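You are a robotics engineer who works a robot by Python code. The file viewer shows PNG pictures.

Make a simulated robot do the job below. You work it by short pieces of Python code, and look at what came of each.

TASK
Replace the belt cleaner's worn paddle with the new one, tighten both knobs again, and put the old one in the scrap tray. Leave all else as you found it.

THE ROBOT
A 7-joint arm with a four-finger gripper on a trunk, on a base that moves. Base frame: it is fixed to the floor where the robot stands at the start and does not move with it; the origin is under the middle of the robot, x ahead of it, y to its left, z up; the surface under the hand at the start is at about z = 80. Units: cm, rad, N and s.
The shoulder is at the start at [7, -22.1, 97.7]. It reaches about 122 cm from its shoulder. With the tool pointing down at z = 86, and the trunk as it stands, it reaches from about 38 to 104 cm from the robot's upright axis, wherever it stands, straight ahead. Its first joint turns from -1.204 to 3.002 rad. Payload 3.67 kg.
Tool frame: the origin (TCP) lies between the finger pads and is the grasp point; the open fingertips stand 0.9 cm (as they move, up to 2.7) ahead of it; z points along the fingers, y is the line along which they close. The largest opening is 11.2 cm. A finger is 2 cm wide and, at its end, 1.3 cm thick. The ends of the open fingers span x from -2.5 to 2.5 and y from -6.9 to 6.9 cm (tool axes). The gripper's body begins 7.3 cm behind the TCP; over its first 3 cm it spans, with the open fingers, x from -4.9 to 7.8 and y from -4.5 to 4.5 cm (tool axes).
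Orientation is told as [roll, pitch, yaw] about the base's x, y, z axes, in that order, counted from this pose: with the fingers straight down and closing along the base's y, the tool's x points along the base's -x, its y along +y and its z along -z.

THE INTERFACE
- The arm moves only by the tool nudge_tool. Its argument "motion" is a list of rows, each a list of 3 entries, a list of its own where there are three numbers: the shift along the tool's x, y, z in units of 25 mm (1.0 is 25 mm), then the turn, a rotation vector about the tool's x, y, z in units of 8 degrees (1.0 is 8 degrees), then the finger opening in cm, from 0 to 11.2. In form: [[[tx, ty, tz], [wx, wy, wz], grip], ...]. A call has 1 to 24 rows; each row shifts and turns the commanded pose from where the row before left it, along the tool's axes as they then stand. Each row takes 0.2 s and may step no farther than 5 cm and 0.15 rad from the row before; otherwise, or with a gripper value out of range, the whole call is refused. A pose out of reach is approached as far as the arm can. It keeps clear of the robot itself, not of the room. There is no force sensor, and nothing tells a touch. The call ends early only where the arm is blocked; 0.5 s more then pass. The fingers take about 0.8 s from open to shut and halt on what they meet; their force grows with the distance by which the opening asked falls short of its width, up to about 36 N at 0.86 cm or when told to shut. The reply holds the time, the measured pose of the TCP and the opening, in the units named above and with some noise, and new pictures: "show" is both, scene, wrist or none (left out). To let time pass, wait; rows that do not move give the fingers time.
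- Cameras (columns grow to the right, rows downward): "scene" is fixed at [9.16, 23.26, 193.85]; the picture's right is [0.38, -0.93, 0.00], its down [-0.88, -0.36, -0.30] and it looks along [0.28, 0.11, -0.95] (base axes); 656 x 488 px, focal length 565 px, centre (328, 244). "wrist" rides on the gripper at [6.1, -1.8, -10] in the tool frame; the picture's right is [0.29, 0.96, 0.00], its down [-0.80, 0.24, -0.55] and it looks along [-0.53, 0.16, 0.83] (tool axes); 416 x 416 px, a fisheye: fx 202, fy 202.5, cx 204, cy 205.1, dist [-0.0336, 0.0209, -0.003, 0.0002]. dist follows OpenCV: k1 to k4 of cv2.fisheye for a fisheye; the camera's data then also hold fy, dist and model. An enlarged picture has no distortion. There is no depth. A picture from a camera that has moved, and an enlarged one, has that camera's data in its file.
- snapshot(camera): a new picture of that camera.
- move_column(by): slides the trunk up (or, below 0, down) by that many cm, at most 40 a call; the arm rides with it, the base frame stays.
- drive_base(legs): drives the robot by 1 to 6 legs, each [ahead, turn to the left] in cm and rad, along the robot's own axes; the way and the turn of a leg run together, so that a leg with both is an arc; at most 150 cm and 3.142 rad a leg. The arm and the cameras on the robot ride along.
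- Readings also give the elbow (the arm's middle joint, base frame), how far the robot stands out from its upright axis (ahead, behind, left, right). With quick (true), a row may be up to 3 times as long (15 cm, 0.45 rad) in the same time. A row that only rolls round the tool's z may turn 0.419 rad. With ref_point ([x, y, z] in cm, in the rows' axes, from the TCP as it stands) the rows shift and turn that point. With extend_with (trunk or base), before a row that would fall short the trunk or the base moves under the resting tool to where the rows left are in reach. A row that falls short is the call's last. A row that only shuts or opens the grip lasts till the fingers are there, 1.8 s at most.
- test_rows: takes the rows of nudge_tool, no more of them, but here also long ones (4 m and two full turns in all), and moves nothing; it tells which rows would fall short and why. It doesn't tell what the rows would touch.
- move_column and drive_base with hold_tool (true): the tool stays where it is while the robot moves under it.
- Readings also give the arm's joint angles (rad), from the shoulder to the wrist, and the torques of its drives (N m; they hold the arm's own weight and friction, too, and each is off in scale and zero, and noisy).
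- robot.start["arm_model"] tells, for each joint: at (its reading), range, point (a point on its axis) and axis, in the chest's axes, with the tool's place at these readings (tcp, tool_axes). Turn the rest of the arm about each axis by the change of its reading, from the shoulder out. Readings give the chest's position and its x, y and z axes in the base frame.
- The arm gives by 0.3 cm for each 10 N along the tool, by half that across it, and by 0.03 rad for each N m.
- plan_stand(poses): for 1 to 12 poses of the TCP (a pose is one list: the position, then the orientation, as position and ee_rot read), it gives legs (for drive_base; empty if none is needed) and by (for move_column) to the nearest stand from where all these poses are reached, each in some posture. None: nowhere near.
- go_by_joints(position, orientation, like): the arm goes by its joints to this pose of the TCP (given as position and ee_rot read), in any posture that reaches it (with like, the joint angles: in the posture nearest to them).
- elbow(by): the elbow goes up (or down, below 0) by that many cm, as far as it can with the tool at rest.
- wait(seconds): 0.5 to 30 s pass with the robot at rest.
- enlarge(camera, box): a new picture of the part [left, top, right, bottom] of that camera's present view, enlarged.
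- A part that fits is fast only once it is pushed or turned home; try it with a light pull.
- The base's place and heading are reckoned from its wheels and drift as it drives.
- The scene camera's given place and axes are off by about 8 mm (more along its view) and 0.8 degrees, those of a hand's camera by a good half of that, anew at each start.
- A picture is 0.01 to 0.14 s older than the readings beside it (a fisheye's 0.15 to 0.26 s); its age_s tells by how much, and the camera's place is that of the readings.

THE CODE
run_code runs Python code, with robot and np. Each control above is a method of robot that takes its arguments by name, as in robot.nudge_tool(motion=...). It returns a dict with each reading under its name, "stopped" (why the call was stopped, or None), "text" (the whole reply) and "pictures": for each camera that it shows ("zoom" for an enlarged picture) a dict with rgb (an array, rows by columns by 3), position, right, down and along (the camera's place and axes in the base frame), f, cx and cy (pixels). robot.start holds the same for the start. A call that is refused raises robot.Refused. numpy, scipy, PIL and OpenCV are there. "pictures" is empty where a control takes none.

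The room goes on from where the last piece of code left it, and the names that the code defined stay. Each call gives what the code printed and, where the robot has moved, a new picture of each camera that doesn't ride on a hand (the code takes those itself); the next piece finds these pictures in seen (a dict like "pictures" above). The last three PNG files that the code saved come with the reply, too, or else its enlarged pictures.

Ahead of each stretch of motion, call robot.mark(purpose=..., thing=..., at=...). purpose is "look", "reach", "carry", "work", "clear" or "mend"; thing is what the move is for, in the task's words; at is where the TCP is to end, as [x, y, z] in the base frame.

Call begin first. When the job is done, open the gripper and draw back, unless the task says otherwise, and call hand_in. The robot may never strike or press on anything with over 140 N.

Request:
begin()

```text
The code runs in /workdir/runs/start0.
time_s: 0.0
position: [63.06, 8.59, 109.7]
ee_rot: [0.001, 0.0, 0.001]
grip_width: 11.21
joint angles: [2.862, -0.084, 0.541, 1.676, -0.08, -1.185, 0.572]
joint torques: [24.28, 20.2, 1.79, -15.67, 0.05, -0.1, 0.08]
elbow: [24.22, -15.84, 146.36]
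trunk travel left (down, up): [-42.5, 41.5]
robot x, y, heading: [0.12, -0.25, -0.003]
stands out: [69.4, 28.0, 30.0, 30.0]
chest position: [-0.08, 0.06, 97.75]
chest axes: [[1.0, 0.0, -0.0001], [0.0, 1.0, 0.0001], [0.0001, -0.0001, 1.0]]
at 0 s; pictures: scene
```

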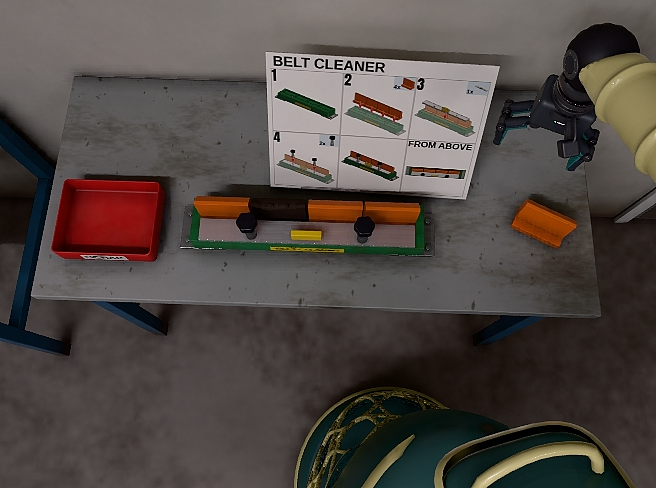

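```python
from PIL import Image
import json
print({k:v for k,v in robot.start.items() if k not in('pictures','text')})
def save(p,name):
    Image.fromarray(p['rgb']).save(name)
r=robot.enlarge(camera='scene',box=[260,45,510,205]); z=r['pictures']['zoom']; save(z,'z1.png'); print({k:v for k,v in z.items() if k!='rgb'}, z['rgb'].shape)
r=robot.enlarge(camera='scene',box=[170,175,320,275]); z=r['pictures']['zoom']; save(z,'z2.png'); zL=z
r=robot.enlarge(camera='scene',box=[295,175,445,275]); z=r['pictures']['zoom']; save(z,'z3.png'); zR=z
```

```text
{'stopped': None, 'time_s': 0.0, 'position': [63.06, 8.59, 109.7], 'ee_rot': [0.001, 0.0, 0.001], 'grip_width': 11.21, 'joint angles': [2.862, -0.084, 0.541, 1.676, -0.08, -1.185, 0.572], 'joint torques': [24.28, 20.2, 1.79, -15.67, 0.05, -0.1, 0.08], 'elbow': [24.22, -15.84, 146.36], 'trunk travel left (down, up)': [-42.5, 41.5], 'robot x, y, heading': [0.12, -0.25, -0.003], 'stands out': [69.4, 28.0, 30.0, 30.0], 'chest position': [-0.08, 0.06, 97.75], 'chest axes': [[1.0, 0.0, -0.0001], [0.0, 1.0, 0.0001], [0.0001, -0.0001, 1.0]], 'arm_model': {'at': [2.86199, -0.08308, 0.54123, 1.67534, -0.07994, -1.1849, 0.57212], 'range': [[-1.15192, 2.96706], [-0.40143, 2.56563], [-2.56563, 2.56563], [0.03491, 2.51327], [-2.86234, 2.86234], [-2.00713, 2.00713], [-3.00197, 3.00197]], 'point': [[6.99, -13.6, 0.01], [6.99, -22.13, 0.01], [11.28, -20.84, 14.96], [24.25, -15.94, 48.81], [37.52, -7.73, 46.41], [62.95, 8.65, 34.13], [62.95, 8.65, 28.63]], 'axis': [[0.0, -1.0, 0.0001], [0.9612, 0.0, -0.2759], [0.2749, 0.0831, 0.9579], [-0.5149, 0.8541, 0.0737], [0.7789, 0.502, -0.3761], [0.5418, -0.8405, 0.0003], [0.0004, 0.0, -1.0]], 'slides': [False, False, False, False, False, False, False], 'tcp': [62.96, 8.65, 11.98], 'tool_axes': [[-1.0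, -0.0004, -0.0004], [-0.0004, 1.0, 0.0], [0.0004, 0.0, -1.0]]}}
{'position': array([  9.16,  23.26, 193.85]), 'right': array([ 0.3764, -0.9265,  0.    ]), 'down': array([-0.8836, -0.359 , -0.3005]), 'along': array([ 0.2784,  0.1131, -0.9538]), 'f': 1483.7, 'cx': 178.4, 'cy': 556.3, 'age_s': 0.037} (488, 656, 3)
at 0 s; pictures: z1.png, z2.png, z3.png
```

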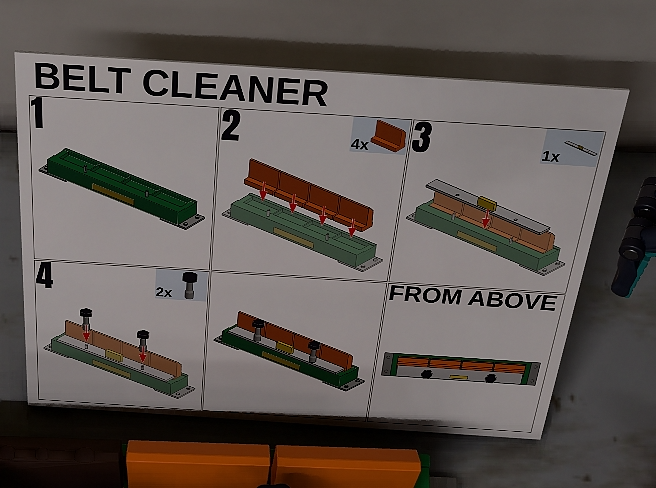

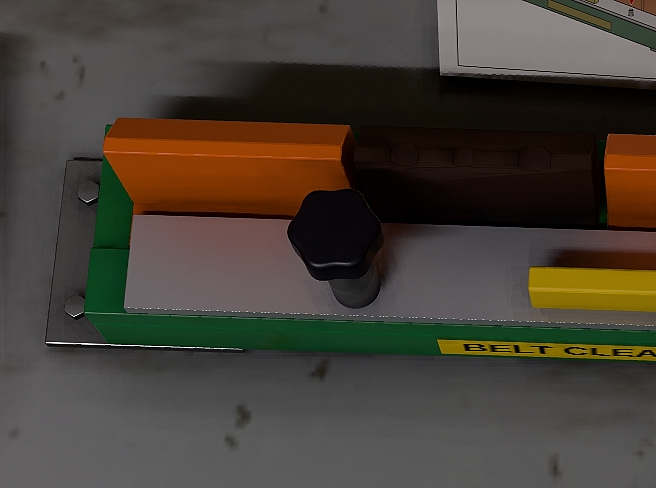

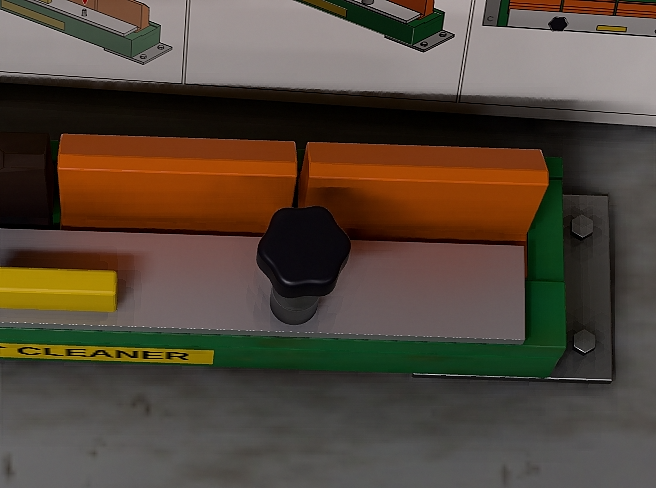

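```python
def zoom(box,name,camera='scene'):
    r=robot.enlarge(camera=camera,box=box); z=r['pictures']['zoom']; save(z,name); return z
zoom([338,75,412,137],'z1.png')
zoom([405,80,490,142],'z2.png')
zoom([268,130,345,192],'z3.png')
```

```text
at 0 s; pictures: z1.png, z2.png, z3.png
```

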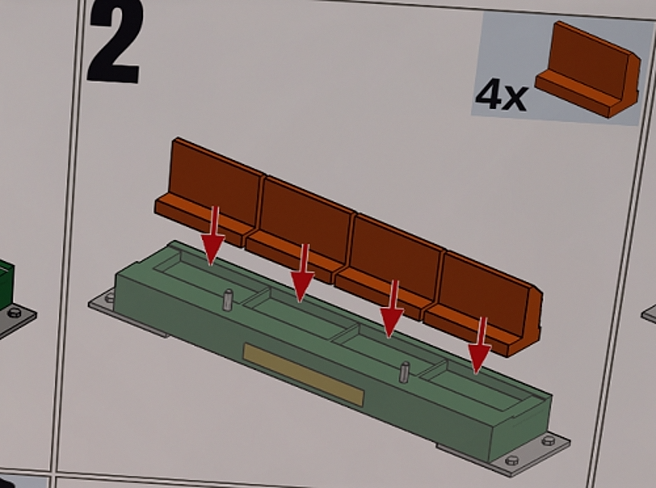

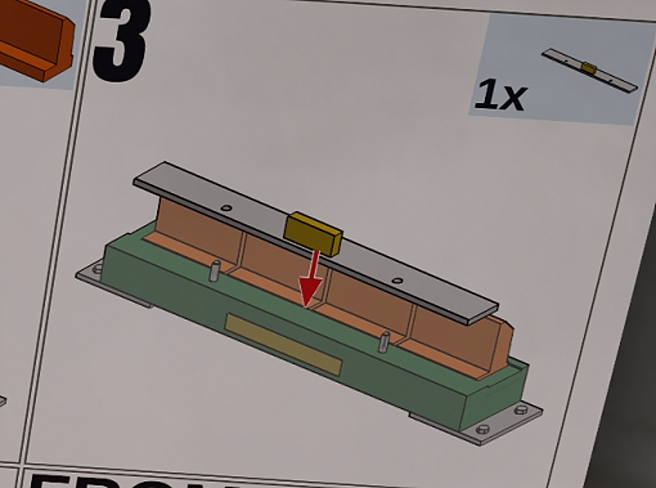

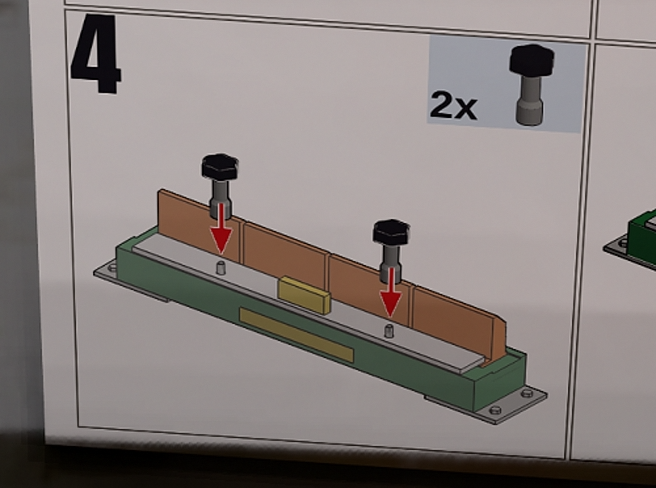

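```python
zoom([335,135,480,200],'z1.png')
zN=zoom([495,185,595,260],'z2.png')
zT=zoom([35,165,185,275],'z3.png')
```

```text
at 0 s; pictures: z1.png, z2.png, z3.png
```

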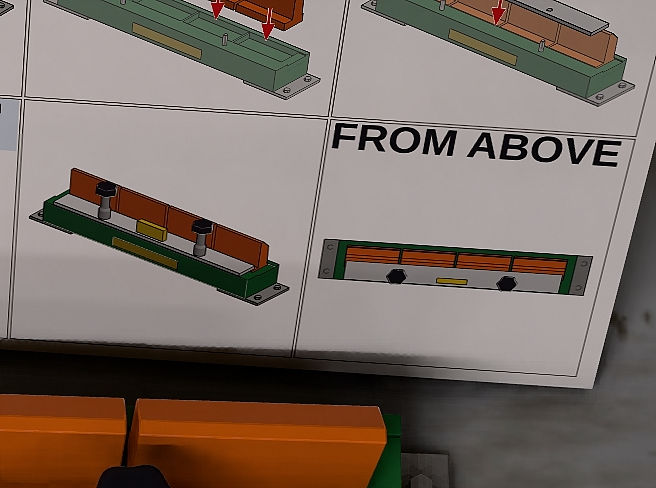

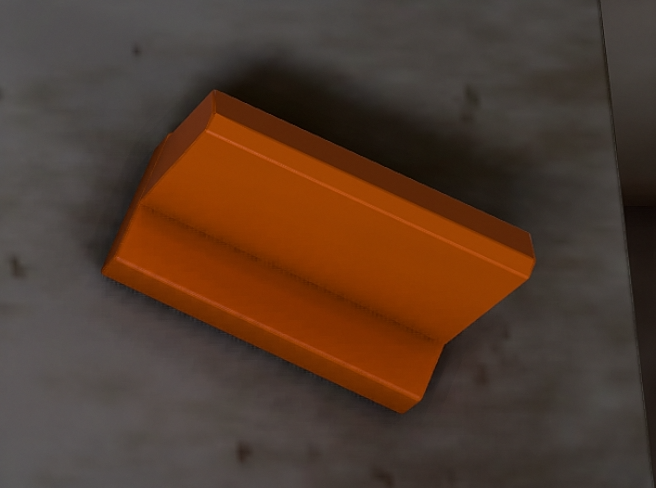

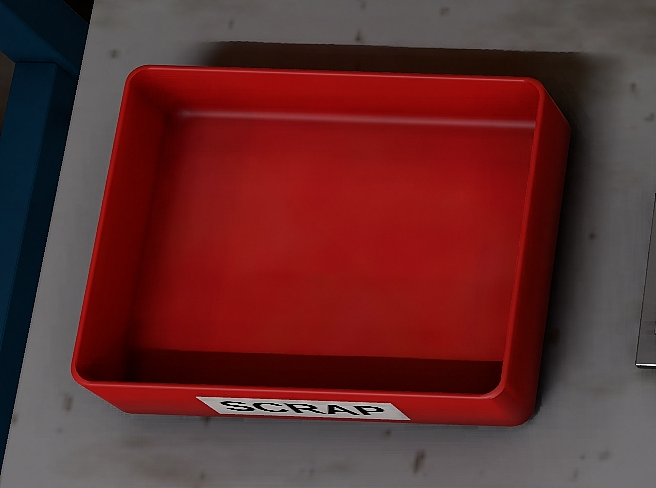

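```python
import cv2
from scipy.spatial.transform import Rotation as Rot
S0=robot.start['pictures']['scene']
def ray(p,u,v):
    if 'dist' in p and p.get('dist') is not None:
        K=np.array([[p['f'],0,p['cx']],[0,p.get('fy',p['f']),p['cy']],[0,0,1.]])
        xy=cv2.fisheye.undistortPoints(np.array([[[u,v]]],float),K,np.array(p['dist'],float))[0,0]
        x,y=xy
    else:
        x=(u-p['cx'])/p['f']; y=(v-p['cy'])/p['f']
    d=np.array(p['along'])+x*np.array(p['right'])+y*np.array(p['down'])
    return np.array(p['position'],float),d/np.linalg.norm(d)
def onz(p,u,v,z):
    o,d=ray(p,u,v); return o+d*(z-o[2])/d[2]
np.set_printoptions(precision=2,suppress=True,linewidth=150)
for n,uv in dict(tFL=(32,296),tFR=(600,316),tBL=(75,76),tBR=(585,95)).items(): print(n,onz(S0,*uv,80))
print('base plate',onz(zL,46,345,80),onz(zL,67,160,80),onz(zR,612,382,80),onz(zR,609,195,80))
for z in (84,85,86): print('bar',z,onz(zL,125,311,z),onz(zL,132,215,z),onz(zR,525,342,z),onz(zR,525,246,z))
for z in (84,85,86): print('knob feet',z,onz(zL,356,288,z),onz(zR,294,303,z))
for z in (90,91,92,93,94): print('knob top',z,onz(zL,335,229,z),onz(zR,304,246,z))
print('new',onz(zN,103,274,80),onz(zN,404,413,80))
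print('tray',onz(zT,128,413,80),onz(zT,530,425,80))
r=robot.snapshot(camera='wrist'); W0=r['pictures']['wrist']; print({k:v for k,v in W0.items() if k!='rgb'})
Image.fromarray(W0['rgb']).resize((832,832),Image.LANCZOS).save('w.png')
```

```text
tFL [ 9.17 88.82 80.  ]
tFR [ 48.98 -20.16  80.  ]
tBL [ 58.22 106.8   80.  ]
tBR [97.98 -4.52 80.  ]
base plate [29.86 65.2  80.  ] [38.81 68.53 80.  ] [48.27 14.95 80.  ] [57.28 18.18 80.  ]
bar 84 [32.01 61.06 84.  ] [36.43 62.85 84.  ] [47.21 19.62 84.  ] [51.67 21.19 84.  ]
bar 85 [31.8  60.71 85.  ] [36.18 62.49 85.  ] [46.87 19.65 85.  ] [51.29 21.21 85.  ]
bar 86 [31.59 60.37 86.  ] [35.93 62.13 86.  ] [46.52 19.68 86.  ] [50.9  21.23 86.  ]
knob feet 84 [37.1  51.54 84.  ] [44.95 30.25 84.  ]
knob feet 85 [36.84 51.28 85.  ] [44.62 30.19 85.  ]
knob feet 86 [36.59 51.02 86.  ] [44.3  30.12 86.  ]
knob top 90 [37.75 52.01 90.  ] [45.65 30.42 90.  ]
knob top 91 [37.47 51.73 91.  ] [45.3  30.35 91.  ]
knob top 92 [37.2  51.45 92.  ] [44.95 30.28 92.  ]
knob top 93 [36.92 51.18 93.  ] [44.6  30.21 93.  ]
knob top 94 [36.65 50.9  94.  ] [44.25 30.14 94.  ]
new [60.52  2.17 80.  ] [59.6  -8.22 80.  ]
tray [18.63 86.72 80.  ] [25.34 68.61 80.  ]
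{'position': array([ 56.9 ,   7.  , 119.68]), 'right': array([-0.29,  0.96,  0.  ]), 'down': array([0.8 , 0.24, 0.55]), 'along': array([ 0.53,  0.16, -0.83]), 'f': 202.0, 'cx': 204.0, 'cy': 205.1, 'fy': 202.5, 'dist': array([-0.03,  0.02, -0.  ,  0.  ]), 'model': 'fisheye', 'age_s': 0.242}
at 0 s; pictures: w.png
```

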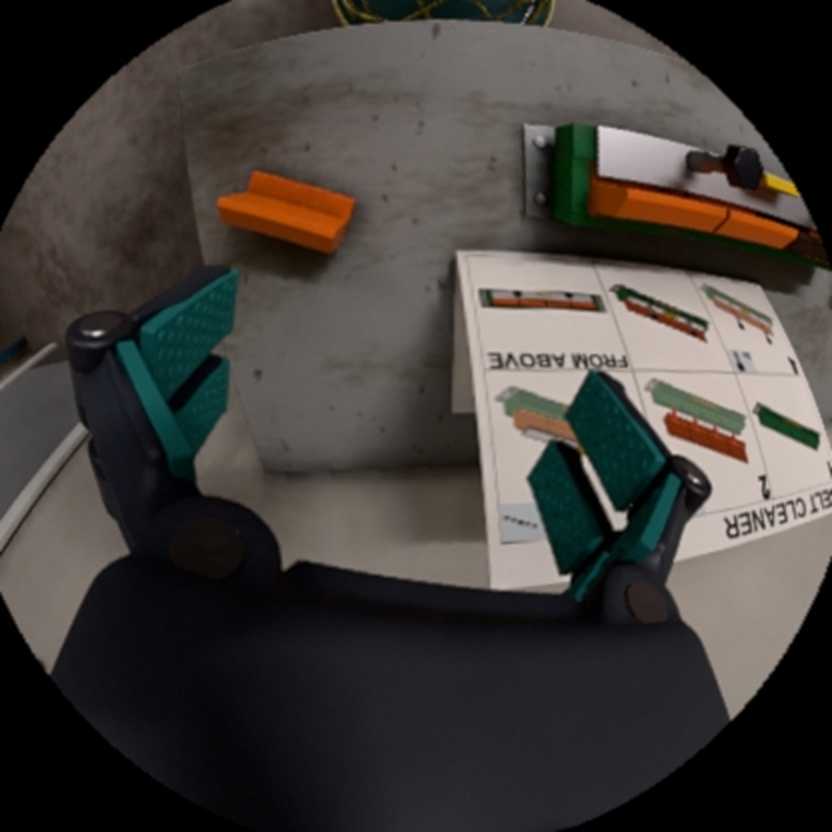

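```python
np.set_printoptions(precision=3,suppress=True,linewidth=150)
w0a=zoom([250,45,350,135],'z1.png','wrist'); print({k:v for k,v in w0a.items() if k!='rgb'},w0a['rgb'].shape)
w0b=zoom([325,50,415,140],'z2.png','wrist')
w0c=zoom([100,65,190,145],'z3.png','wrist')
```

```text
{'position': array([ 56.9 ,   7.  , 119.68]), 'right': array([-0.288,  0.958,  0.   ]), 'down': array([0.797, 0.24 , 0.555]), 'along': array([ 0.531,  0.16 , -0.832]), 'f': 399.2, 'cx': -97.3, 'cy': 562.2, 'age_s': 0.242} (416, 416, 3)
at 0 s; pictures: z1.png, z2.png, z3.png
```

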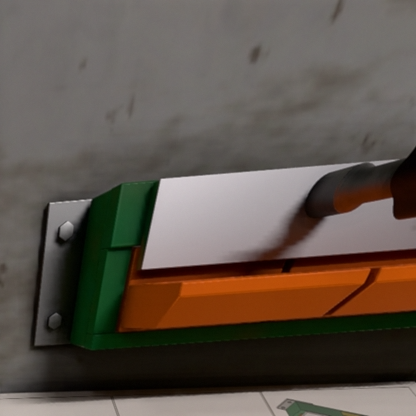

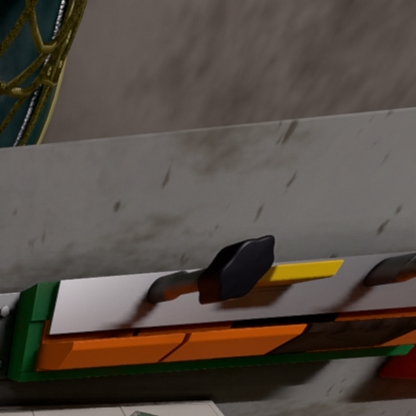

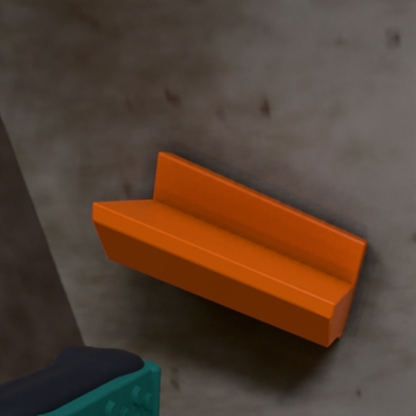

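```python
def tri(obs):
    A=np.zeros((3,3));b=np.zeros(3);rs=[]
    for p,u,v in obs:
        o,d=ray(p,u,v);M=np.eye(3)-np.outer(d,d);A+=M;b+=M@o;rs.append((o,d))
    x=np.linalg.solve(A,b)
    return x,[round(float(np.linalg.norm(np.cross(x-o,d))),2) for o,d in rs]
print('plate FR',tri([(zR,612,380),(w0a,49,202)]))
print('plate BR',tri([(zR,609,195),(w0a,34,346)]))
print('bolt F',tri([(zR,584,340),(w0a,66,231)]))
print('bolt B',tri([(zR,582,226),(w0a,54,321)]))
print('bar FR',tri([(zR,525,340),(w0a,160,179)]))
print('bar BR',tri([(zR,525,246),(w0a,141,269)]))
print('green FR',tri([(zR,565,347),(w0a,122,183)]))
print('green BR',tri([(zR,563,157),(w0a,88,349)]))
print('knob R top',tri([(zR,304,246),(w0b,247,266)]))
print('paddle R top front',tri([(zR,548,183),(w0a,180,283)]))
print('yellow',tri([(zL,529,268),(w0b,337,277)]))
print('new top front R',tri([(zN,531,278),(w0c,93,203)]))
print('new top front L',tri([(zN,208,128),(w0c,334,304)]))
print('new foot front R',tri([(zN,421,399),(w0c,159,153)]))
print('new foot front L',tri([(zN,118,257),(w0c,365,241)]))
print('new inner R',tri([(zN,444,345),(w0c,154,200)]))
print('new back R',tri([(zN,531,233),(w0c,108,259)]))
print('new back L',tri([(zN,215,90),(w0c,329,346)]))
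```

```text
plate FR (array([48.219, 15.313, 80.868]), [0.3, 0.3])
plate BR (array([56.888, 18.448, 81.396]), [0.28, 0.28])
bolt F (array([49.42 , 17.203, 81.408]), [0.29, 0.29])
bolt B (array([54.799, 19.138, 81.56 ]), [0.26, 0.26])
bar FR (array([46.58 , 19.987, 86.619]), [0.31, 0.31])
bar BR (array([50.753, 21.46 , 86.896]), [0.28, 0.28])
green FR (array([47.198, 18.152, 85.855]), [0.29, 0.29])
green BR (array([55.939, 21.168, 85.821]), [0.17, 0.17])
knob R top (array([44.228, 30.207, 94.336]), [0.13, 0.13])
paddle R top front (array([51.714, 21.535, 92.405]), [0.2, 0.2])
yellow (array([39.74 , 43.582, 89.262]), [0.26, 0.26])
new top front R (array([62.253, -8.582, 86.422]), [0.37, 0.37])
new top front L (array([62.565,  2.53 , 88.447]), [0.43, 0.43])
new foot front R (array([59.954, -8.138, 80.386]), [0.36, 0.36])
new foot front L (array([60.37 ,  2.699, 82.146]), [0.42, 0.42])
new inner R (array([62.128, -8.419, 80.113]), [0.37, 0.37])
new back R (array([64.797, -8.871, 84.271]), [0.35, 0.35])
new back L (array([64.744,  2.389, 86.802]), [0.48, 0.48])
at 0 s; pictures: none, as the robot has not moved
```

```python
f0a=zoom([50,120,170,250],'z1.png','wrist')
f0b=zoom([250,175,370,305],'z2.png','wrist')
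for z,n in((f0a,'z1.png'),(f0b,'z2.png')):
    im=(np.clip((z['rgb']/255.)**0.6,0,1)*255).astype('uint8')
    Image.fromarray(im).resize((832,832),Image.BICUBIC).save(n)
R0=np.diag([-1.,1,-1])
def Rrpy(rpy): return Rot.from_euler('xyz',rpy).as_matrix()@R0
def Ryaw(y): return Rrpy([0,0,y])
def rows_from(poses,p0,Rc):
    rows=[]
    for p,R,g in poses:
        t=Rc.T@(np.array(p)-p0)/2.5
        w=Rot.from_matrix(Rc.T@R).as_rotvec()/np.radians(8)
        rows.append([[float(a) for a in t],[float(a) for a in w],float(g)]); p0=np.array(p,float);Rc=R
    return rows
P=np.array(robot.start['position']);Rc=Rrpy(robot.start['ee_rot'])
def test(ws):
    r=robot.test_rows(motion=rows_from([(p,Ryaw(y),6) for p,y in ws],P,Rc)); print(r['text'],'\n')
test([([44.4,30.2,102],-1.17),([44.4,30.2,95],-1.17),([44.4,30.2,95],1.0),([44.4,30.2,95],3.0),([44.4,30.2,95],4.06)])
test([([36.8,51.1,102],-1.1),([36.8,51.1,95],-1.1),([36.8,51.1,95],1.0),([36.8,51.1,95],3.0),([36.8,51.1,95],4.1)])
test([([36.8,51.1,102],0.35),([28,76,100],0.35),([28,76,90],0.35)])
test([([33,38,102],-1.22),([33,38,85],-1.22)])
print('sheet BR',tri([(S0,466,199),(W0,228,126)]),'TR',tri([(S0,500,65),(W0,245,295)]))
for nm,z,pts in (('R',zR,[(278,208),(328,208),(351,252),(326,287),(277,290),(257,251)]),('L',zL,[(310,192),(357,190),(383,231),(363,268),(314,272),(288,236)])):
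    q=np.array([onz(z,*a,93.5)[:2] for a in pts]);c=q.mean(0);d=q-c
    print(nm,c,np.linalg.norm(d,axis=1),np.degrees(np.arctan2(d[:,1],d[:,0]))%60)
```

```text
every row is in reach 

would fall short: row 1, 2, 3, 4, 5 (row 1: the arm would meet the robot's body; short by 3.3 cm and 0.07 rad; no clear posture reaches the last pose from here; it does with the tool turned by [0.157, 0.209, 0.0] rad about the base axes; with extend_with the robot looks for a place from which the rows are in reach) 

would fall short: row 1, 2, 3 (row 1: the arm would meet the robot's body; short by 3.4 cm and 0.017 rad; no clear posture reaches the last pose from here; with extend_with the robot looks for a place from which the rows are in reach) 

would fall short: row 2 (row 2: the arm would meet the robot's body; short by 6.6 cm and 0.0 rad; the last pose is in reach with the trunk moved by 5.0 cm; with extend_with the robot looks for a place from which the rows are in reach) 

sheet BR (array([62.549, 13.277, 81.612]), [0.29, 0.29]) TR (array([ 76.633,  17.931, 107.126]), [0.43, 0.43])
R [44.267 30.169] [2.151 2.194 2.071 1.962 2.171 1.973] [50.927 51.309 48.575 51.332 50.428 54.497]
L [36.698 50.96 ] [2.169 2.076 2.031 2.075 2.036 2.061] [55.595 58.41  52.581 58.682 57.263 58.008]
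at 0 s; pictures: scene, z1.png, z2.png
```

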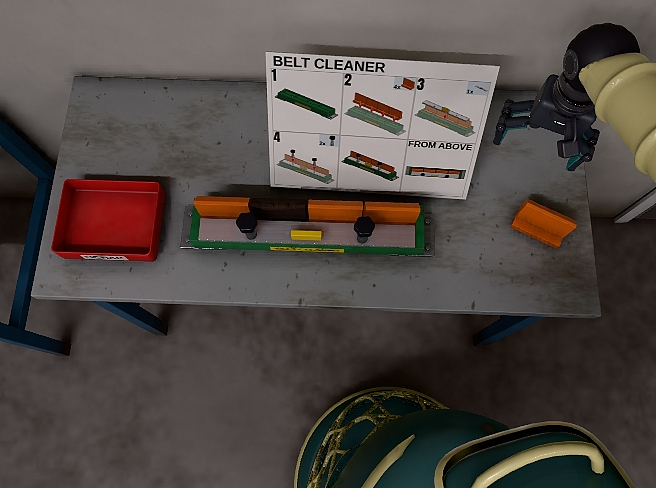

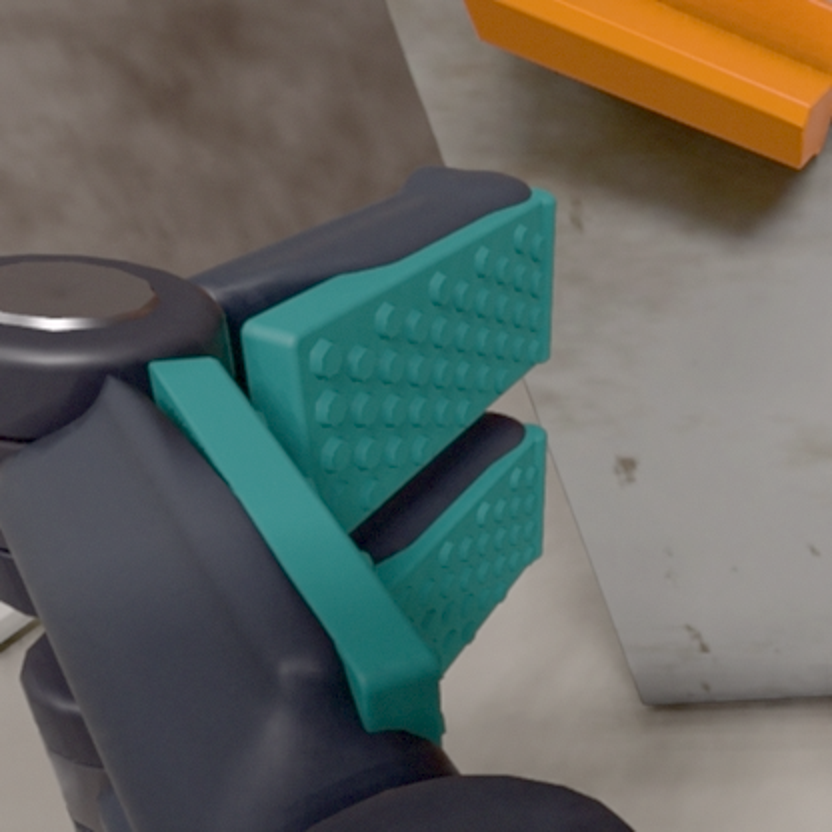

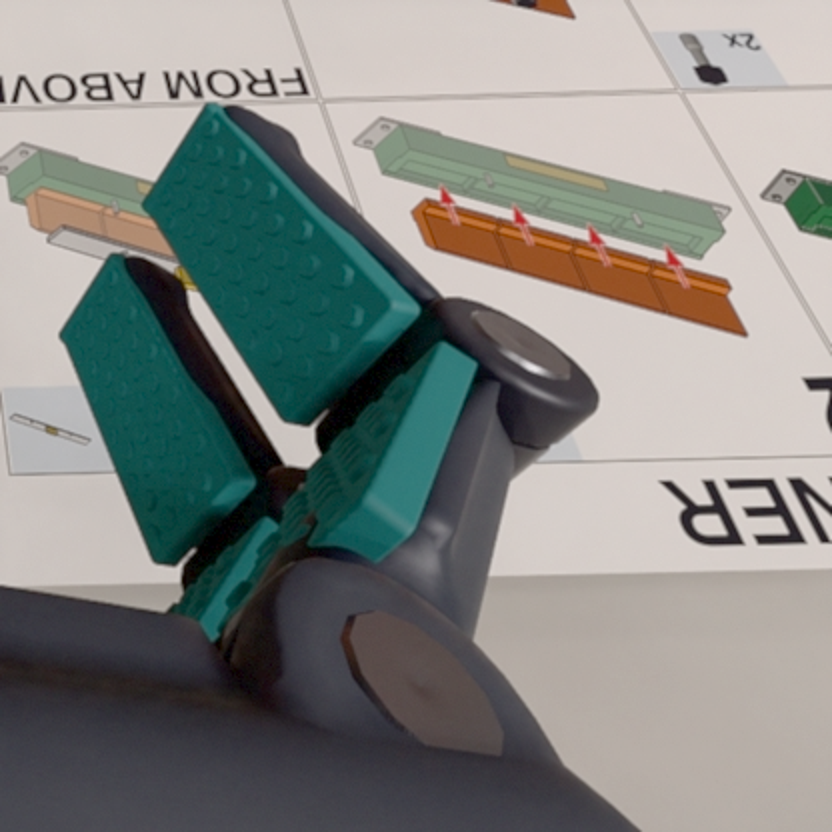

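```python
poses=[[36.8,51.1,95,0,0,-1.1],[36.8,51.1,95,0,0,3.0],[36.8,51.1,106,0,0,-1.1],[44.4,30.2,95,0,0,-1.17],[63,-3,86,0,0,-1.6],[28,76,87,0,0,-1.2],[28,76,100,0,0,-1.2],[33,38,85,0,0,-1.22],[25,58,88,0,0,-1.22],[42,14,88,0,0,-1.22]]
print(robot.plan_stand(poses=poses)['text'])
def Rz(a): return Rot.from_euler('z',a).as_matrix()
def testv(ws,th,dz=0,b=(0,0)):
    r=robot.test_rows(motion=rows_from([(Rz(-th)@(np.array(p,float)-[b[0],b[1],dz]),Ryaw(y-th),6) for p,y in ws],P,Rc)); return r['text'][:230]
for th in (0.5,0.7,0.9):
    print('== ',th)
    print('R',testv([([44.4,30.2,104],-1.17),([44.4,30.2,95],-1.17),([44.4,30.2,95],1.0),([44.4,30.2,95],3.0),([44.4,30.2,95],4.06)],th))
    print('L',testv([([36.8,51.1,104],-1.1),([36.8,51.1,95],-1.1),([36.8,51.1,95],1.0),([36.8,51.1,95],3.0),([36.8,51.1,95],4.1)],th))
    print('tray',testv([([36.8,51.1,102],-1.22),([28,76,100],-1.22),([28,76,87],-1.22)],th))
    print('bar',testv([([33,38,102],-1.22),([33,38,85],-1.22)],th))
    print('new',testv([([63,-3,102],-1.6),([63,-3,85],-1.6)],th))
```

```text
legs: [[0.0, -1.326], [-30.92, 0.0], [0.0, 1.326]]
by: 20.0
==  0.5
R every row is in reach
L every row is in reach
tray would fall short: row 2, 3 (row 2: the arm would meet the robot's body; short by 12.1 cm and 0.0 rad; no clear posture reaches the last pose from here; it does with the tool turned by [0.262, -0.035, 0.0] rad about the base axes; 
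bar every row is in reach
new every row is in reach
==  0.7
R every row is in reach
L every row is in reach
tray would fall short: row 2, 3 (row 2: the arm would meet the robot's body; short by 1.1 cm and 0.0 rad; another posture of the arm reaches the last pose; with extend_with the robot looks for a place from which the rows are in reach)
bar every row is in reach
new would fall short: row 1, 2 (row 1: joint 1, 7 at its end (1 is at the shoulder); short by 2.1 cm and 0.105 rad; another posture of the arm reaches the last pose; with extend_with the robot looks for a place from which the rows are
==  0.9
R every row is in reach
L every row is in reach
tray every row is in reach
bar every row is in reach
new would fall short: row 1, 2 (row 1: joint 1, 6, 7 at its end (1 is at the shoulder); short by 9.5 cm and 0.367 rad; another posture of the arm reaches the last pose; with extend_with the robot looks for a place from which the rows
at 0 s; pictures: scene
```

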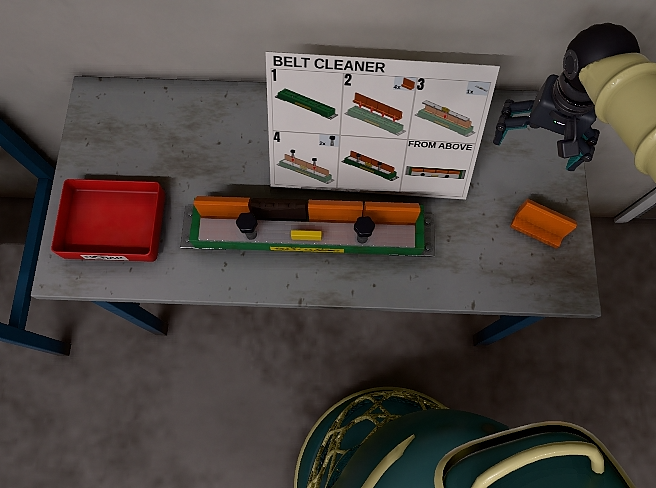

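```python
def short(t): return 'ok' if t.startswith('every') else t[17:110]
for th,dz in ((0.55,0),(0.65,0),(0.75,0),(0.65,15),(0.75,15)):
    print('== ',th,dz)
    a=([63*np.cos(th)-8.6*np.sin(th),63*np.sin(th)+8.6*np.cos(th),109.7],th)
    print('R',short(testv([([44.4,30.2,104],-1.17),([44.4,30.2,95],-1.17),([44.4,30.2,95],1.0),([44.4,30.2,95],3.0),([44.4,30.2,95],4.06)],th,dz)))
    print('L',short(testv([([36.8,51.1,104],-1.1),([36.8,51.1,95],-1.1),([36.8,51.1,95],1.0),([36.8,51.1,95],3.0),([36.8,51.1,95],4.1)],th,dz)))
    print('tray',short(testv([([36.8,51.1,102],1.92),([28,76,100],1.92),([28,76,87],1.92)],th,dz)))
    print('bar',short(testv([([33,38,102],1.92),([33,38,85],1.92)],th,dz)))
    print('new',short(testv([([42,47,102],1.92),([63,-3,102],1.54),([63,-3,85],1.54)],th,dz)))
```

```text
==  0.55 0
R ok
L ok
tray  row 2, 3 (row 2: joint 2 at its end (1 is at the shoulder); short by 2.6 cm and 0.0 rad; no 
bar ok
new ok
==  0.65 0
R ok
L ok
tray ok
bar ok
new ok
==  0.75 0
R ok
L ok
tray ok
bar ok
new ok
==  0.65 15
R ok
L ok
tray ok
bar ok
new ok
==  0.75 15
R ok
L ok
tray ok
bar ok
new ok
at 0 s; pictures: scene
```

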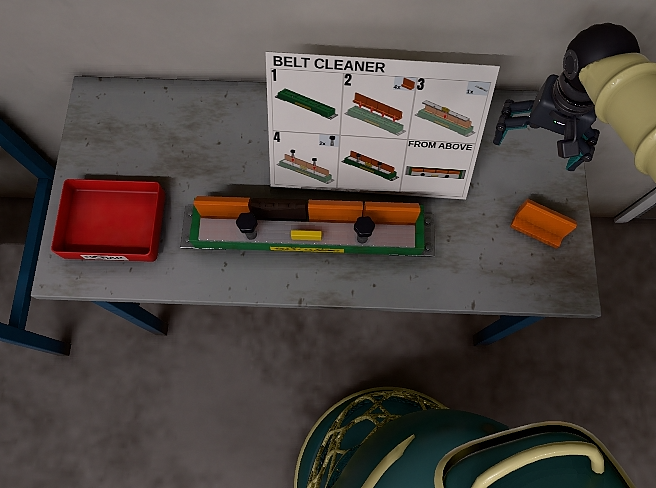

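```python
from scipy.optimize import least_squares
for z in (W0,w0a,w0b,w0c,f0a,f0b): z['tp']=np.array(robot.start['position']); z['tR']=Rrpy(robot.start['ee_rot'])
robot.mark(purpose='reach',thing='left knob',at=[42.7,47.2,109.7])
r=robot.drive_base(legs=[[0,0.7]]); print(r['text'])
last=r
def wsnap(name='w.png'):
    global last
    r=robot.snapshot(camera='wrist'); W=r['pictures']['wrist']
    if 'position' in r: W['tp']=np.array(r['position']); W['tR']=Rrpy(r['ee_rot'])
    if name: Image.fromarray(W['rgb']).resize((832,832),Image.BICUBIC).save(name)
    return W,r
W1,r1=wsnap(); print(r1.keys()); print(r1['text'])
```

```text
time_s: 2.4
position: [43.19, 46.65, 109.65]
ee_rot: [-0.001, -0.001, 0.692]
grip_width: 11.21
joint angles: [2.862, -0.084, 0.541, 1.674, -0.08, -1.187, 0.572]
joint torques: [24.2, 20.21, 2.01, -15.42, 0.13, -0.02, 0.04]
elbow: [28.87, 3.18, 146.41]
trunk travel left (down, up): [-42.5, 41.5]
robot x, y, heading: [-0.3, -0.31, 0.693]
stands out: [69.4, 28.0, 30.0, 30.0]
chest position: [-0.06, 0.05, 97.75]
chest axes: [[0.7708, 0.6371, -0.0001], [-0.6371, 0.7708, 0.0003], [0.0003, -0.0002, 1.0]]
dict_keys(['stopped', 'text', 'taken', 'pictures'])
taken
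at 2 s; pictures: scene, w.png
```

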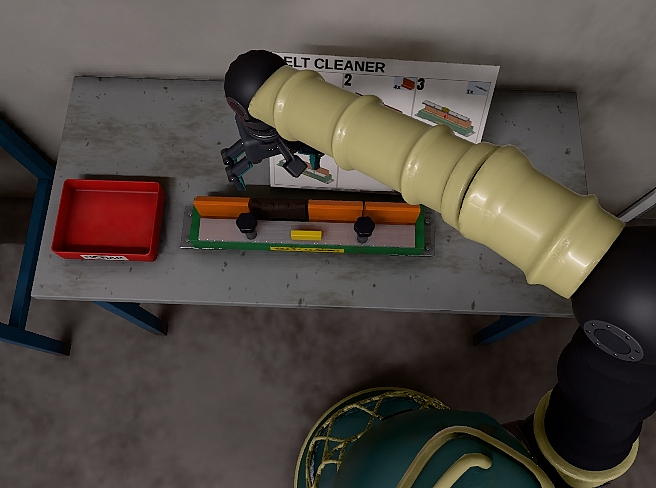

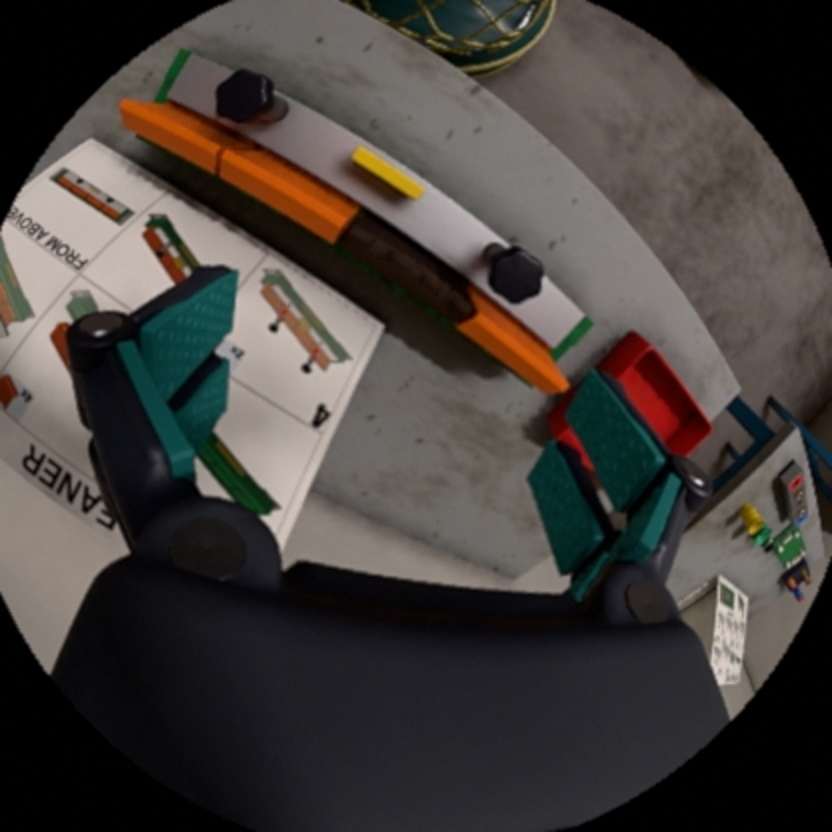

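```python
def wz(box,name=None,gam=0.65,sz=832):
    z=robot.enlarge(camera='wrist',box=box)['pictures']['zoom']
    z['tp']=np.array(last['position']); z['tR']=Rrpy(last['ee_rot'])
    if name:
        im=(np.clip((z['rgb']/255.)**gam,0,1)*255).astype('uint8')
        Image.fromarray(im).resize((sz,sz),Image.BICUBIC).save(name)
    return z
w1a=wz([220,105,305,205],'z1.png')
w1b=wz([150,55,245,150],'z2.png')
w1c=wz([55,15,155,105],'z3.png')
for z in (W0,W1): print(z['position'].tolist(),z['right'].tolist(),z['down'].tolist(),z['along'].tolist(),z['dist'].tolist())
print({k:v for k,v in w1a.items() if k!='rgb'})
```

```text
[56.9, 7.0, 119.68] [-0.2884, 0.9575, 0.0004] [0.7967, 0.2397, 0.5547] [0.5311, 0.1602, -0.8321] [-0.0336, 0.0209, -0.003, 0.0002]
[39.66, 41.55, 119.6] [-0.8319, 0.5549, 0.001] [0.4622, 0.6921, 0.5543] [0.307, 0.4616, -0.8323] [-0.0336, 0.0209, -0.003, 0.0002]
{'position': array([ 39.66,  41.55, 119.6 ]), 'right': array([-0.832,  0.555,  0.001]), 'down': array([0.462, 0.692, 0.554]), 'along': array([ 0.307,  0.462, -0.832]), 'f': 687.1, 'cx': -30.1, 'cy': 416.3, 'age_s': 0.237, 'tp': array([ 43.19,  46.65, 109.65]), 'tR': array([[-0.77 , -0.638,  0.001],
       [-0.638,  0.77 , -0.   ],
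       [-0.001, -0.001, -1.   ]])}
at 2 s; pictures: z1.png, z2.png, z3.png
```

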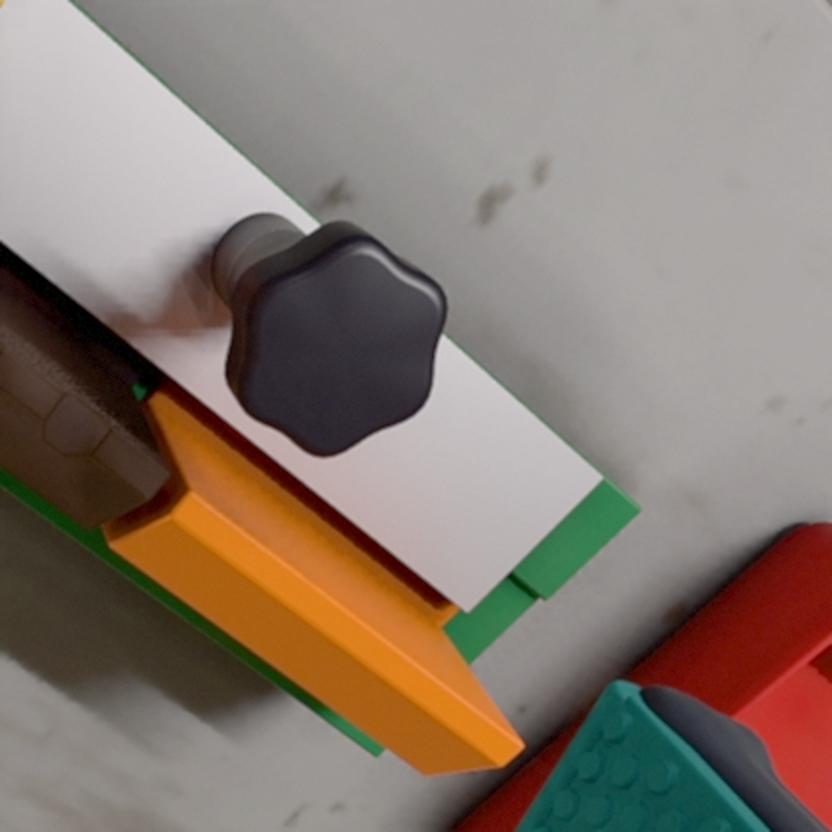

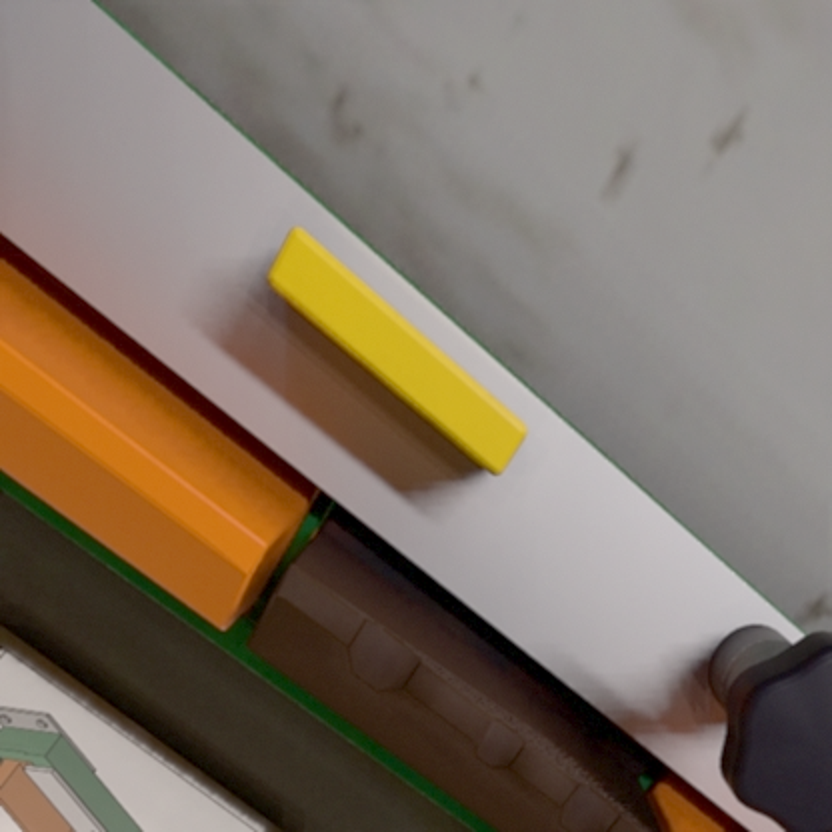

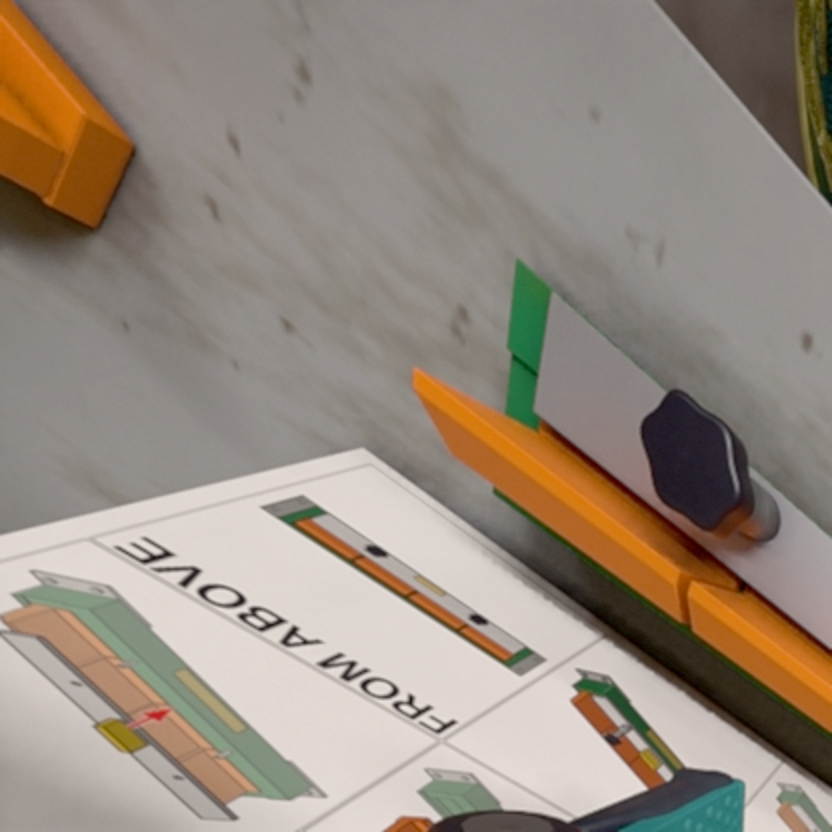

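```python
# nominal mount from the first picture
tp0,tR0=W0['tp'],W0['tR']
CM=np.array([[0.2884,0.9575,0],[-0.7967,0.2397,-0.5547],[-0.5311,0.1602,0.8321]])
def camR(p): return np.array([p['right'],p['down'],p['along']],float).T
print(tR0.T@(W0['position']-tp0), W1['position']-np.array(last['position']), Rrpy(last['ee_rot']).T@(W1['position']-np.array(last['position'])))
print((tR0.T@camR(W0)).T,(Rrpy(last['ee_rot']).T@camR(W1)).T)
par=dict(cx=40.6,cy=40.6,phi=0.352,zt=80,bh=22,nbf=-1.5,nbb=3.2,zb=86,gh=24,ngf=-1.6,ngb=7.5,zg=85.4,zgb=85,ka=11.1,zk=93.5,kr=2.05,
 aL=0.99,aR=0.89,zp=91.8,npf=3.6,npt=4.2,npb=5.7,zpb=90,pl=10.8,pp=11.1,hh=3,nhf=-0.5,nhb=0.5,zh=89,ph=26,nlf=-1.8,nlb=7.7,zl=80.4,
 wx=0,wy=0,wz=0,wrx=0,wry=0,wrz=0,sx=0,sy=0,sz=0,srx=0,sry=0,srz=0,dx=0,dy=0,dth=0,fo=2.45,fi=0.55,fy=5.6,fz=0.9,zw=90.5)
prior=dict(wx=(0,.4),wy=(0,.4),wz=(0,.4),wrx=(0,.008),wry=(0,.008),wrz=(0,.008),sx=(0,.8),sy=(0,.8),sz=(0,1.2),srx=(0,.014),sry=(0,.014),srz=(0,.014),dx=(0,.4),dy=(0,.4),dth=(0,.012),zt=(80,.6),fo=(2.45,.08),fi=(.55,.08),fy=(5.6,.05),fz=(.9,.08))
def C2B(q,a,n,z):
    c,s=np.cos(q['phi']),np.sin(q['phi'])
    return np.array([q['cx']+n*c-a*s,q['cy']+n*s+a*c,z])
def B2C(p,q=None):
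    q=q or par
    c,s=np.cos(q['phi']),np.sin(q['phi']);dx,dy=p[0]-q['cx'],p[1]-q['cy']
    return np.array([-dx*s+dy*c,dx*c+dy*s,p[2]])
def cam(p,q):
    Rc_=camR(p);o=np.array(p['position'],float)
    if 'tR' in p:
        o=o+p['tR']@np.array([q['wx'],q['wy'],q['wz']]); Rc_=Rc_@Rot.from_rotvec([q['wrx'],q['wry'],q['wrz']]).as_matrix()
        if p.get('pre'):
            D=Rz(q['dth']);o=D@o+[q['dx'],q['dy'],0];Rc_=D@Rc_
    else:
        o=o+[q['sx'],q['sy'],q['sz']]; Rc_=Rc_@Rot.from_rotvec([q['srx'],q['sry'],q['srz']]).as_matrix()
    return o,Rc_
def proj(p,X,q=None):
    q=q or par
    o,Rc_=cam(p,q);v=Rc_.T@(np.array(X,float)-o)
    if 'dist' in p:
        r=np.hypot(v[0],v[1]);t=np.arctan2(r,v[2]);k=p['dist'];td=t*(1+k[0]*t**2+k[1]*t**4+k[2]*t**6+k[3]*t**8)
        return np.array([p['cx']+p['f']*td*v[0]/r,p['cy']+p['fy']*td*v[1]/r])
    return np.array([p['cx']+p['f']*v[0]/v[2],p['cy']+p['f']*v[1]/v[2]])
for z in (W0,w0a,w0b,w0c): z['pre']=True
W1['tp']=np.array(last['position']);W1['tR']=Rrpy(last['ee_rot'])
OBS=[]
def ob(p,u,v,expr,s=1.0,sc=1):
    OBS.append((p,np.array([u,v])/sc,compile(expr,'e','eval'),s,expr))
def pt(p,code,q):
    env=dict(q);env['C']=lambda a,n,z:C2B(q,a,n,z);env['T']=lambda x,y,z:p['tp']+p['tR']@np.array([x,y,z]);env['np']=np
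    env['K']=lambda s,ang:C2B(q,s*q['ka'],0,q['zk']-0.1)+q['kr']*np.array([np.cos(ang),np.sin(ang),0])
    return eval(code,env)
P1L='1.5*pp+pl/2';P1R='1.5*pp-pl/2';P2L='.5*pp+pl/2';P2R='.5*pp-pl/2';P3L='-.5*pp+pl/2';P3R='-.5*pp-pl/2';P4L='-1.5*pp+pl/2';P4R='-1.5*pp-pl/2'
for u,v,e in [(604,478,'C(bh,nbf,zb)'),(468,612,'C(bh,nbb,zb)'),(641,510,'C(gh,ngf,zg)'),(378,756,'C(gh,ngb,zgb)'),(524,747,f'C({P1L},npf,zp)'),(503,767,f'C({P1L},npt,zp)'),(425,774,f'C({P1L},npb,zpb)'),(190,490,f'C({P1R},npf,zp)'),(174,517,f'C({P1R},npt,zp)'),(108,544,f'C({P1R},npb,zpb)'),(343,345,'C(ka,0,zk)')]: ob(w1a,u,v,e,1.2,2)
for u,v,e in [(297,226,'C(-hh,nhf,zh)'),(268,279,'C(-hh,nhb,zh)'),(498,476,'C(hh,nhb,zh)'),(527,431,'C(hh,nhf,zh)'),(265,543,f'C({P3L},npf,zp)'),(247,574,f'C({P3L},npt,zp)'),(224,631,f'C({P3L},npb,zpb)'),(294,564,f'C({P2R},npf,zw)')]: ob(w1b,u,v,e,1.5,2)
for u,v,e in [(518,259,'C(-gh,ngf,zg)'),(551,293,'C(-bh,nbf,zb)'),(534,411,'C(-bh,nbb,zb)'),(415,367,f'C({P4R},npf,zp)'),(414,387,f'C({P4R},npt,zp)'),(494,490,'C(-gh,ngb,zgb)'),(686,460,'C(-ka,0,zk)')]: ob(w1c,u,v,e,1.2,2)
for u,v,e in [(125,311,'C(bh,nbf,zb)'),(132,215,'C(bh,nbb,zb)'),(85,312,'C(gh,ngf,zg)'),(105,151,f'C({P1L},npf,zp)'),(104,138,f'C({P1L},npt,zp)'),(118,118,f'C({P1L},npb,zpb)'),(341,158,f'C({P1R},npf,zp)'),(349,125,f'C({P1R},npb,zpb)'),(529,267,'C(hh,nhb,zh)'),(528,286,'C(hh,nhf,zh)'),(46,343,'C(ph,nlf,zl)'),(67,160,'C(ph,nlb,zl)'),(335,228,'C(ka,0,zk)'),(356,287,'C(ka,0,zb)')]: ob(zL,u,v,e,1.5)
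for u,v,e in [(525,340,'C(-bh,nbf,zb)'),(525,246,'C(-bh,nbb,zb)'),(565,347,'C(-gh,ngf,zg)'),(563,157,'C(-gh,ngb,zgb)'),(548,183,f'C({P4R},npf,zp)'),(548,170,f'C({P4R},npt,zp)'),(542,150,f'C({P4R},npb,zpb)'),(58,166,f'C({P3L},npf,zp)'),(61,134,f'C({P3L},npb,zpb)'),(117,271,'C(-hh,nhb,zh)'),(117,290,'C(-hh,nhf,zh)'),(612,380,'C(-ph,nlf,zl)'),(609,195,'C(-ph,nlb,zl)'),(304,246,'C(-ka,0,zk)'),(294,302,'C(-ka,0,zb)')]: ob(zR,u,v,e,1.5)
for u,v,e in [(49,202,'C(-ph,nlf,zl)'),(34,346,'C(-ph,nlb,zl)'),(160,179,'C(-bh,nbf,zb)'),(141,269,'C(-bh,nbb,zb)'),(122,183,'C(-gh,ngf,zg)'),(88,349,'C(-gh,ngb,zgb)'),(180,283,f'C({P4R},npf,zp)')]: ob(w0a,u,v,e,1.2)
ob(w0b,247,266,'C(-ka,0,zk)',2)
for u,v,e in [(556,198,'T(fo,-fy,fz)'),(550,360,'T(fi,-fy,fz)'),(546,430,'T(-fi,-fy,fz)'),(542,555,'T(-fo,-fy,fz)')]: ob(f0a,u,v,e,2,2)
for u,v,e in [(210,103,'T(fo,fy,fz)'),(143,207,'T(fi,fy,fz)'),(110,255,'T(-fi,fy,fz)'),(61,335,'T(-fo,fy,fz)')]: ob(f0b,u,v,e,2,2)
def fit(show=True,fixed=()):
    ks=[k for k in par if k not in fixed];x0=np.array([par[k] for k in ks],float)
    def res(x):
        q=dict(par);q.update(zip(ks,x));r=[]
        for p,uv,code,s,_ in OBS: r+=list((proj(p,pt(p,code,q),q)-uv)/s)
        r+=[(q[k]-m)/s for k,(m,s) in prior.items()]
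        r+=[(q['zl']-q['zt']-0.4)/0.15]
        r+=list((x-x0)*0.02)
        return np.array(r)
    s=least_squares(res,x0,loss='soft_l1',x_scale='jac');par.update(zip(ks,map(float,s.x)))
    sd=np.sqrt(np.diag(np.linalg.inv(s.jac.T@s.jac)))
    if show:
        print(' '.join(f'{k}={par[k]:.3f}({e:.3f})' for k,e in zip(ks,sd)))
        e=s.fun[:2*len(OBS)].reshape(-1,2);print('rms',np.sqrt((e**2).mean()))
        for o,a in zip(OBS,e):
            if np.linalg.norm(a)>2.2: print(o[4],o[1],a)
fit()
```

```text
[ 6.162 -1.574 -9.982] [-3.53 -5.1   9.95] [ 5.962 -1.684 -9.954]
[[ 0.287  0.958  0.001]
 [-0.797  0.239 -0.554]
 [-0.531  0.159  0.832]] [[ 0.286  0.958 -0.002]
 [-0.798  0.237 -0.554]
 [-0.53   0.16   0.833]]
cx=40.917(0.100) cy=40.670(0.074) phi=0.347(0.004) zt=79.971(0.402) bh=21.495(0.210) nbf=-1.338(0.058) nbb=3.139(0.058) zb=86.115(0.346) gh=23.467(0.229) ngf=-1.378(0.055) ngb=7.916(0.098) zg=85.285(0.356) zgb=85.124(0.364) ka=10.980(0.115) zk=93.892(0.295) kr=2.050(50.000) aL=0.990(50.000) aR=0.890(50.000) zp=91.714(0.296) npf=4.049(0.055) npt=4.683(0.063) npb=6.392(0.079) zpb=89.832(0.324) pl=10.419(0.107) pp=11.031(0.109) hh=2.969(0.042) nhf=-0.649(0.055) nhb=0.343(0.060) zh=88.847(0.366) ph=26.484(0.259) nlf=-1.409(0.078) nlb=7.963(0.106) zl=80.369(0.398) wx=-0.029(0.081) wy=-0.140(0.050) wz=0.128(0.123) wrx=0.001(0.004) wry=0.002(0.004) wrz=0.004(0.003) sx=0.240(0.552) sy=0.265(0.388) sz=-1.086(0.788) srx=0.004(0.005) sry=0.002(0.003) srz=0.003(0.003) dx=0.277(0.214) dy=-0.153(0.340) dth=-0.005(0.006) fo=2.466(0.036) fi=0.509(0.032) fy=5.604(0.047) fz=0.891(0.079) zw=91.458(0.524)
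rms 0.6316220986064379
C(-ka,0,zk) [343. 230.] [2.572 0.301]
C(bh,nbf,zb) [125. 311.] [-0.718 -2.426]
C(-gh,ngb,zgb) [ 88. 349.] [ 2.573 -0.28 ]
at 2 s; pictures: none, as the robot has not moved
```

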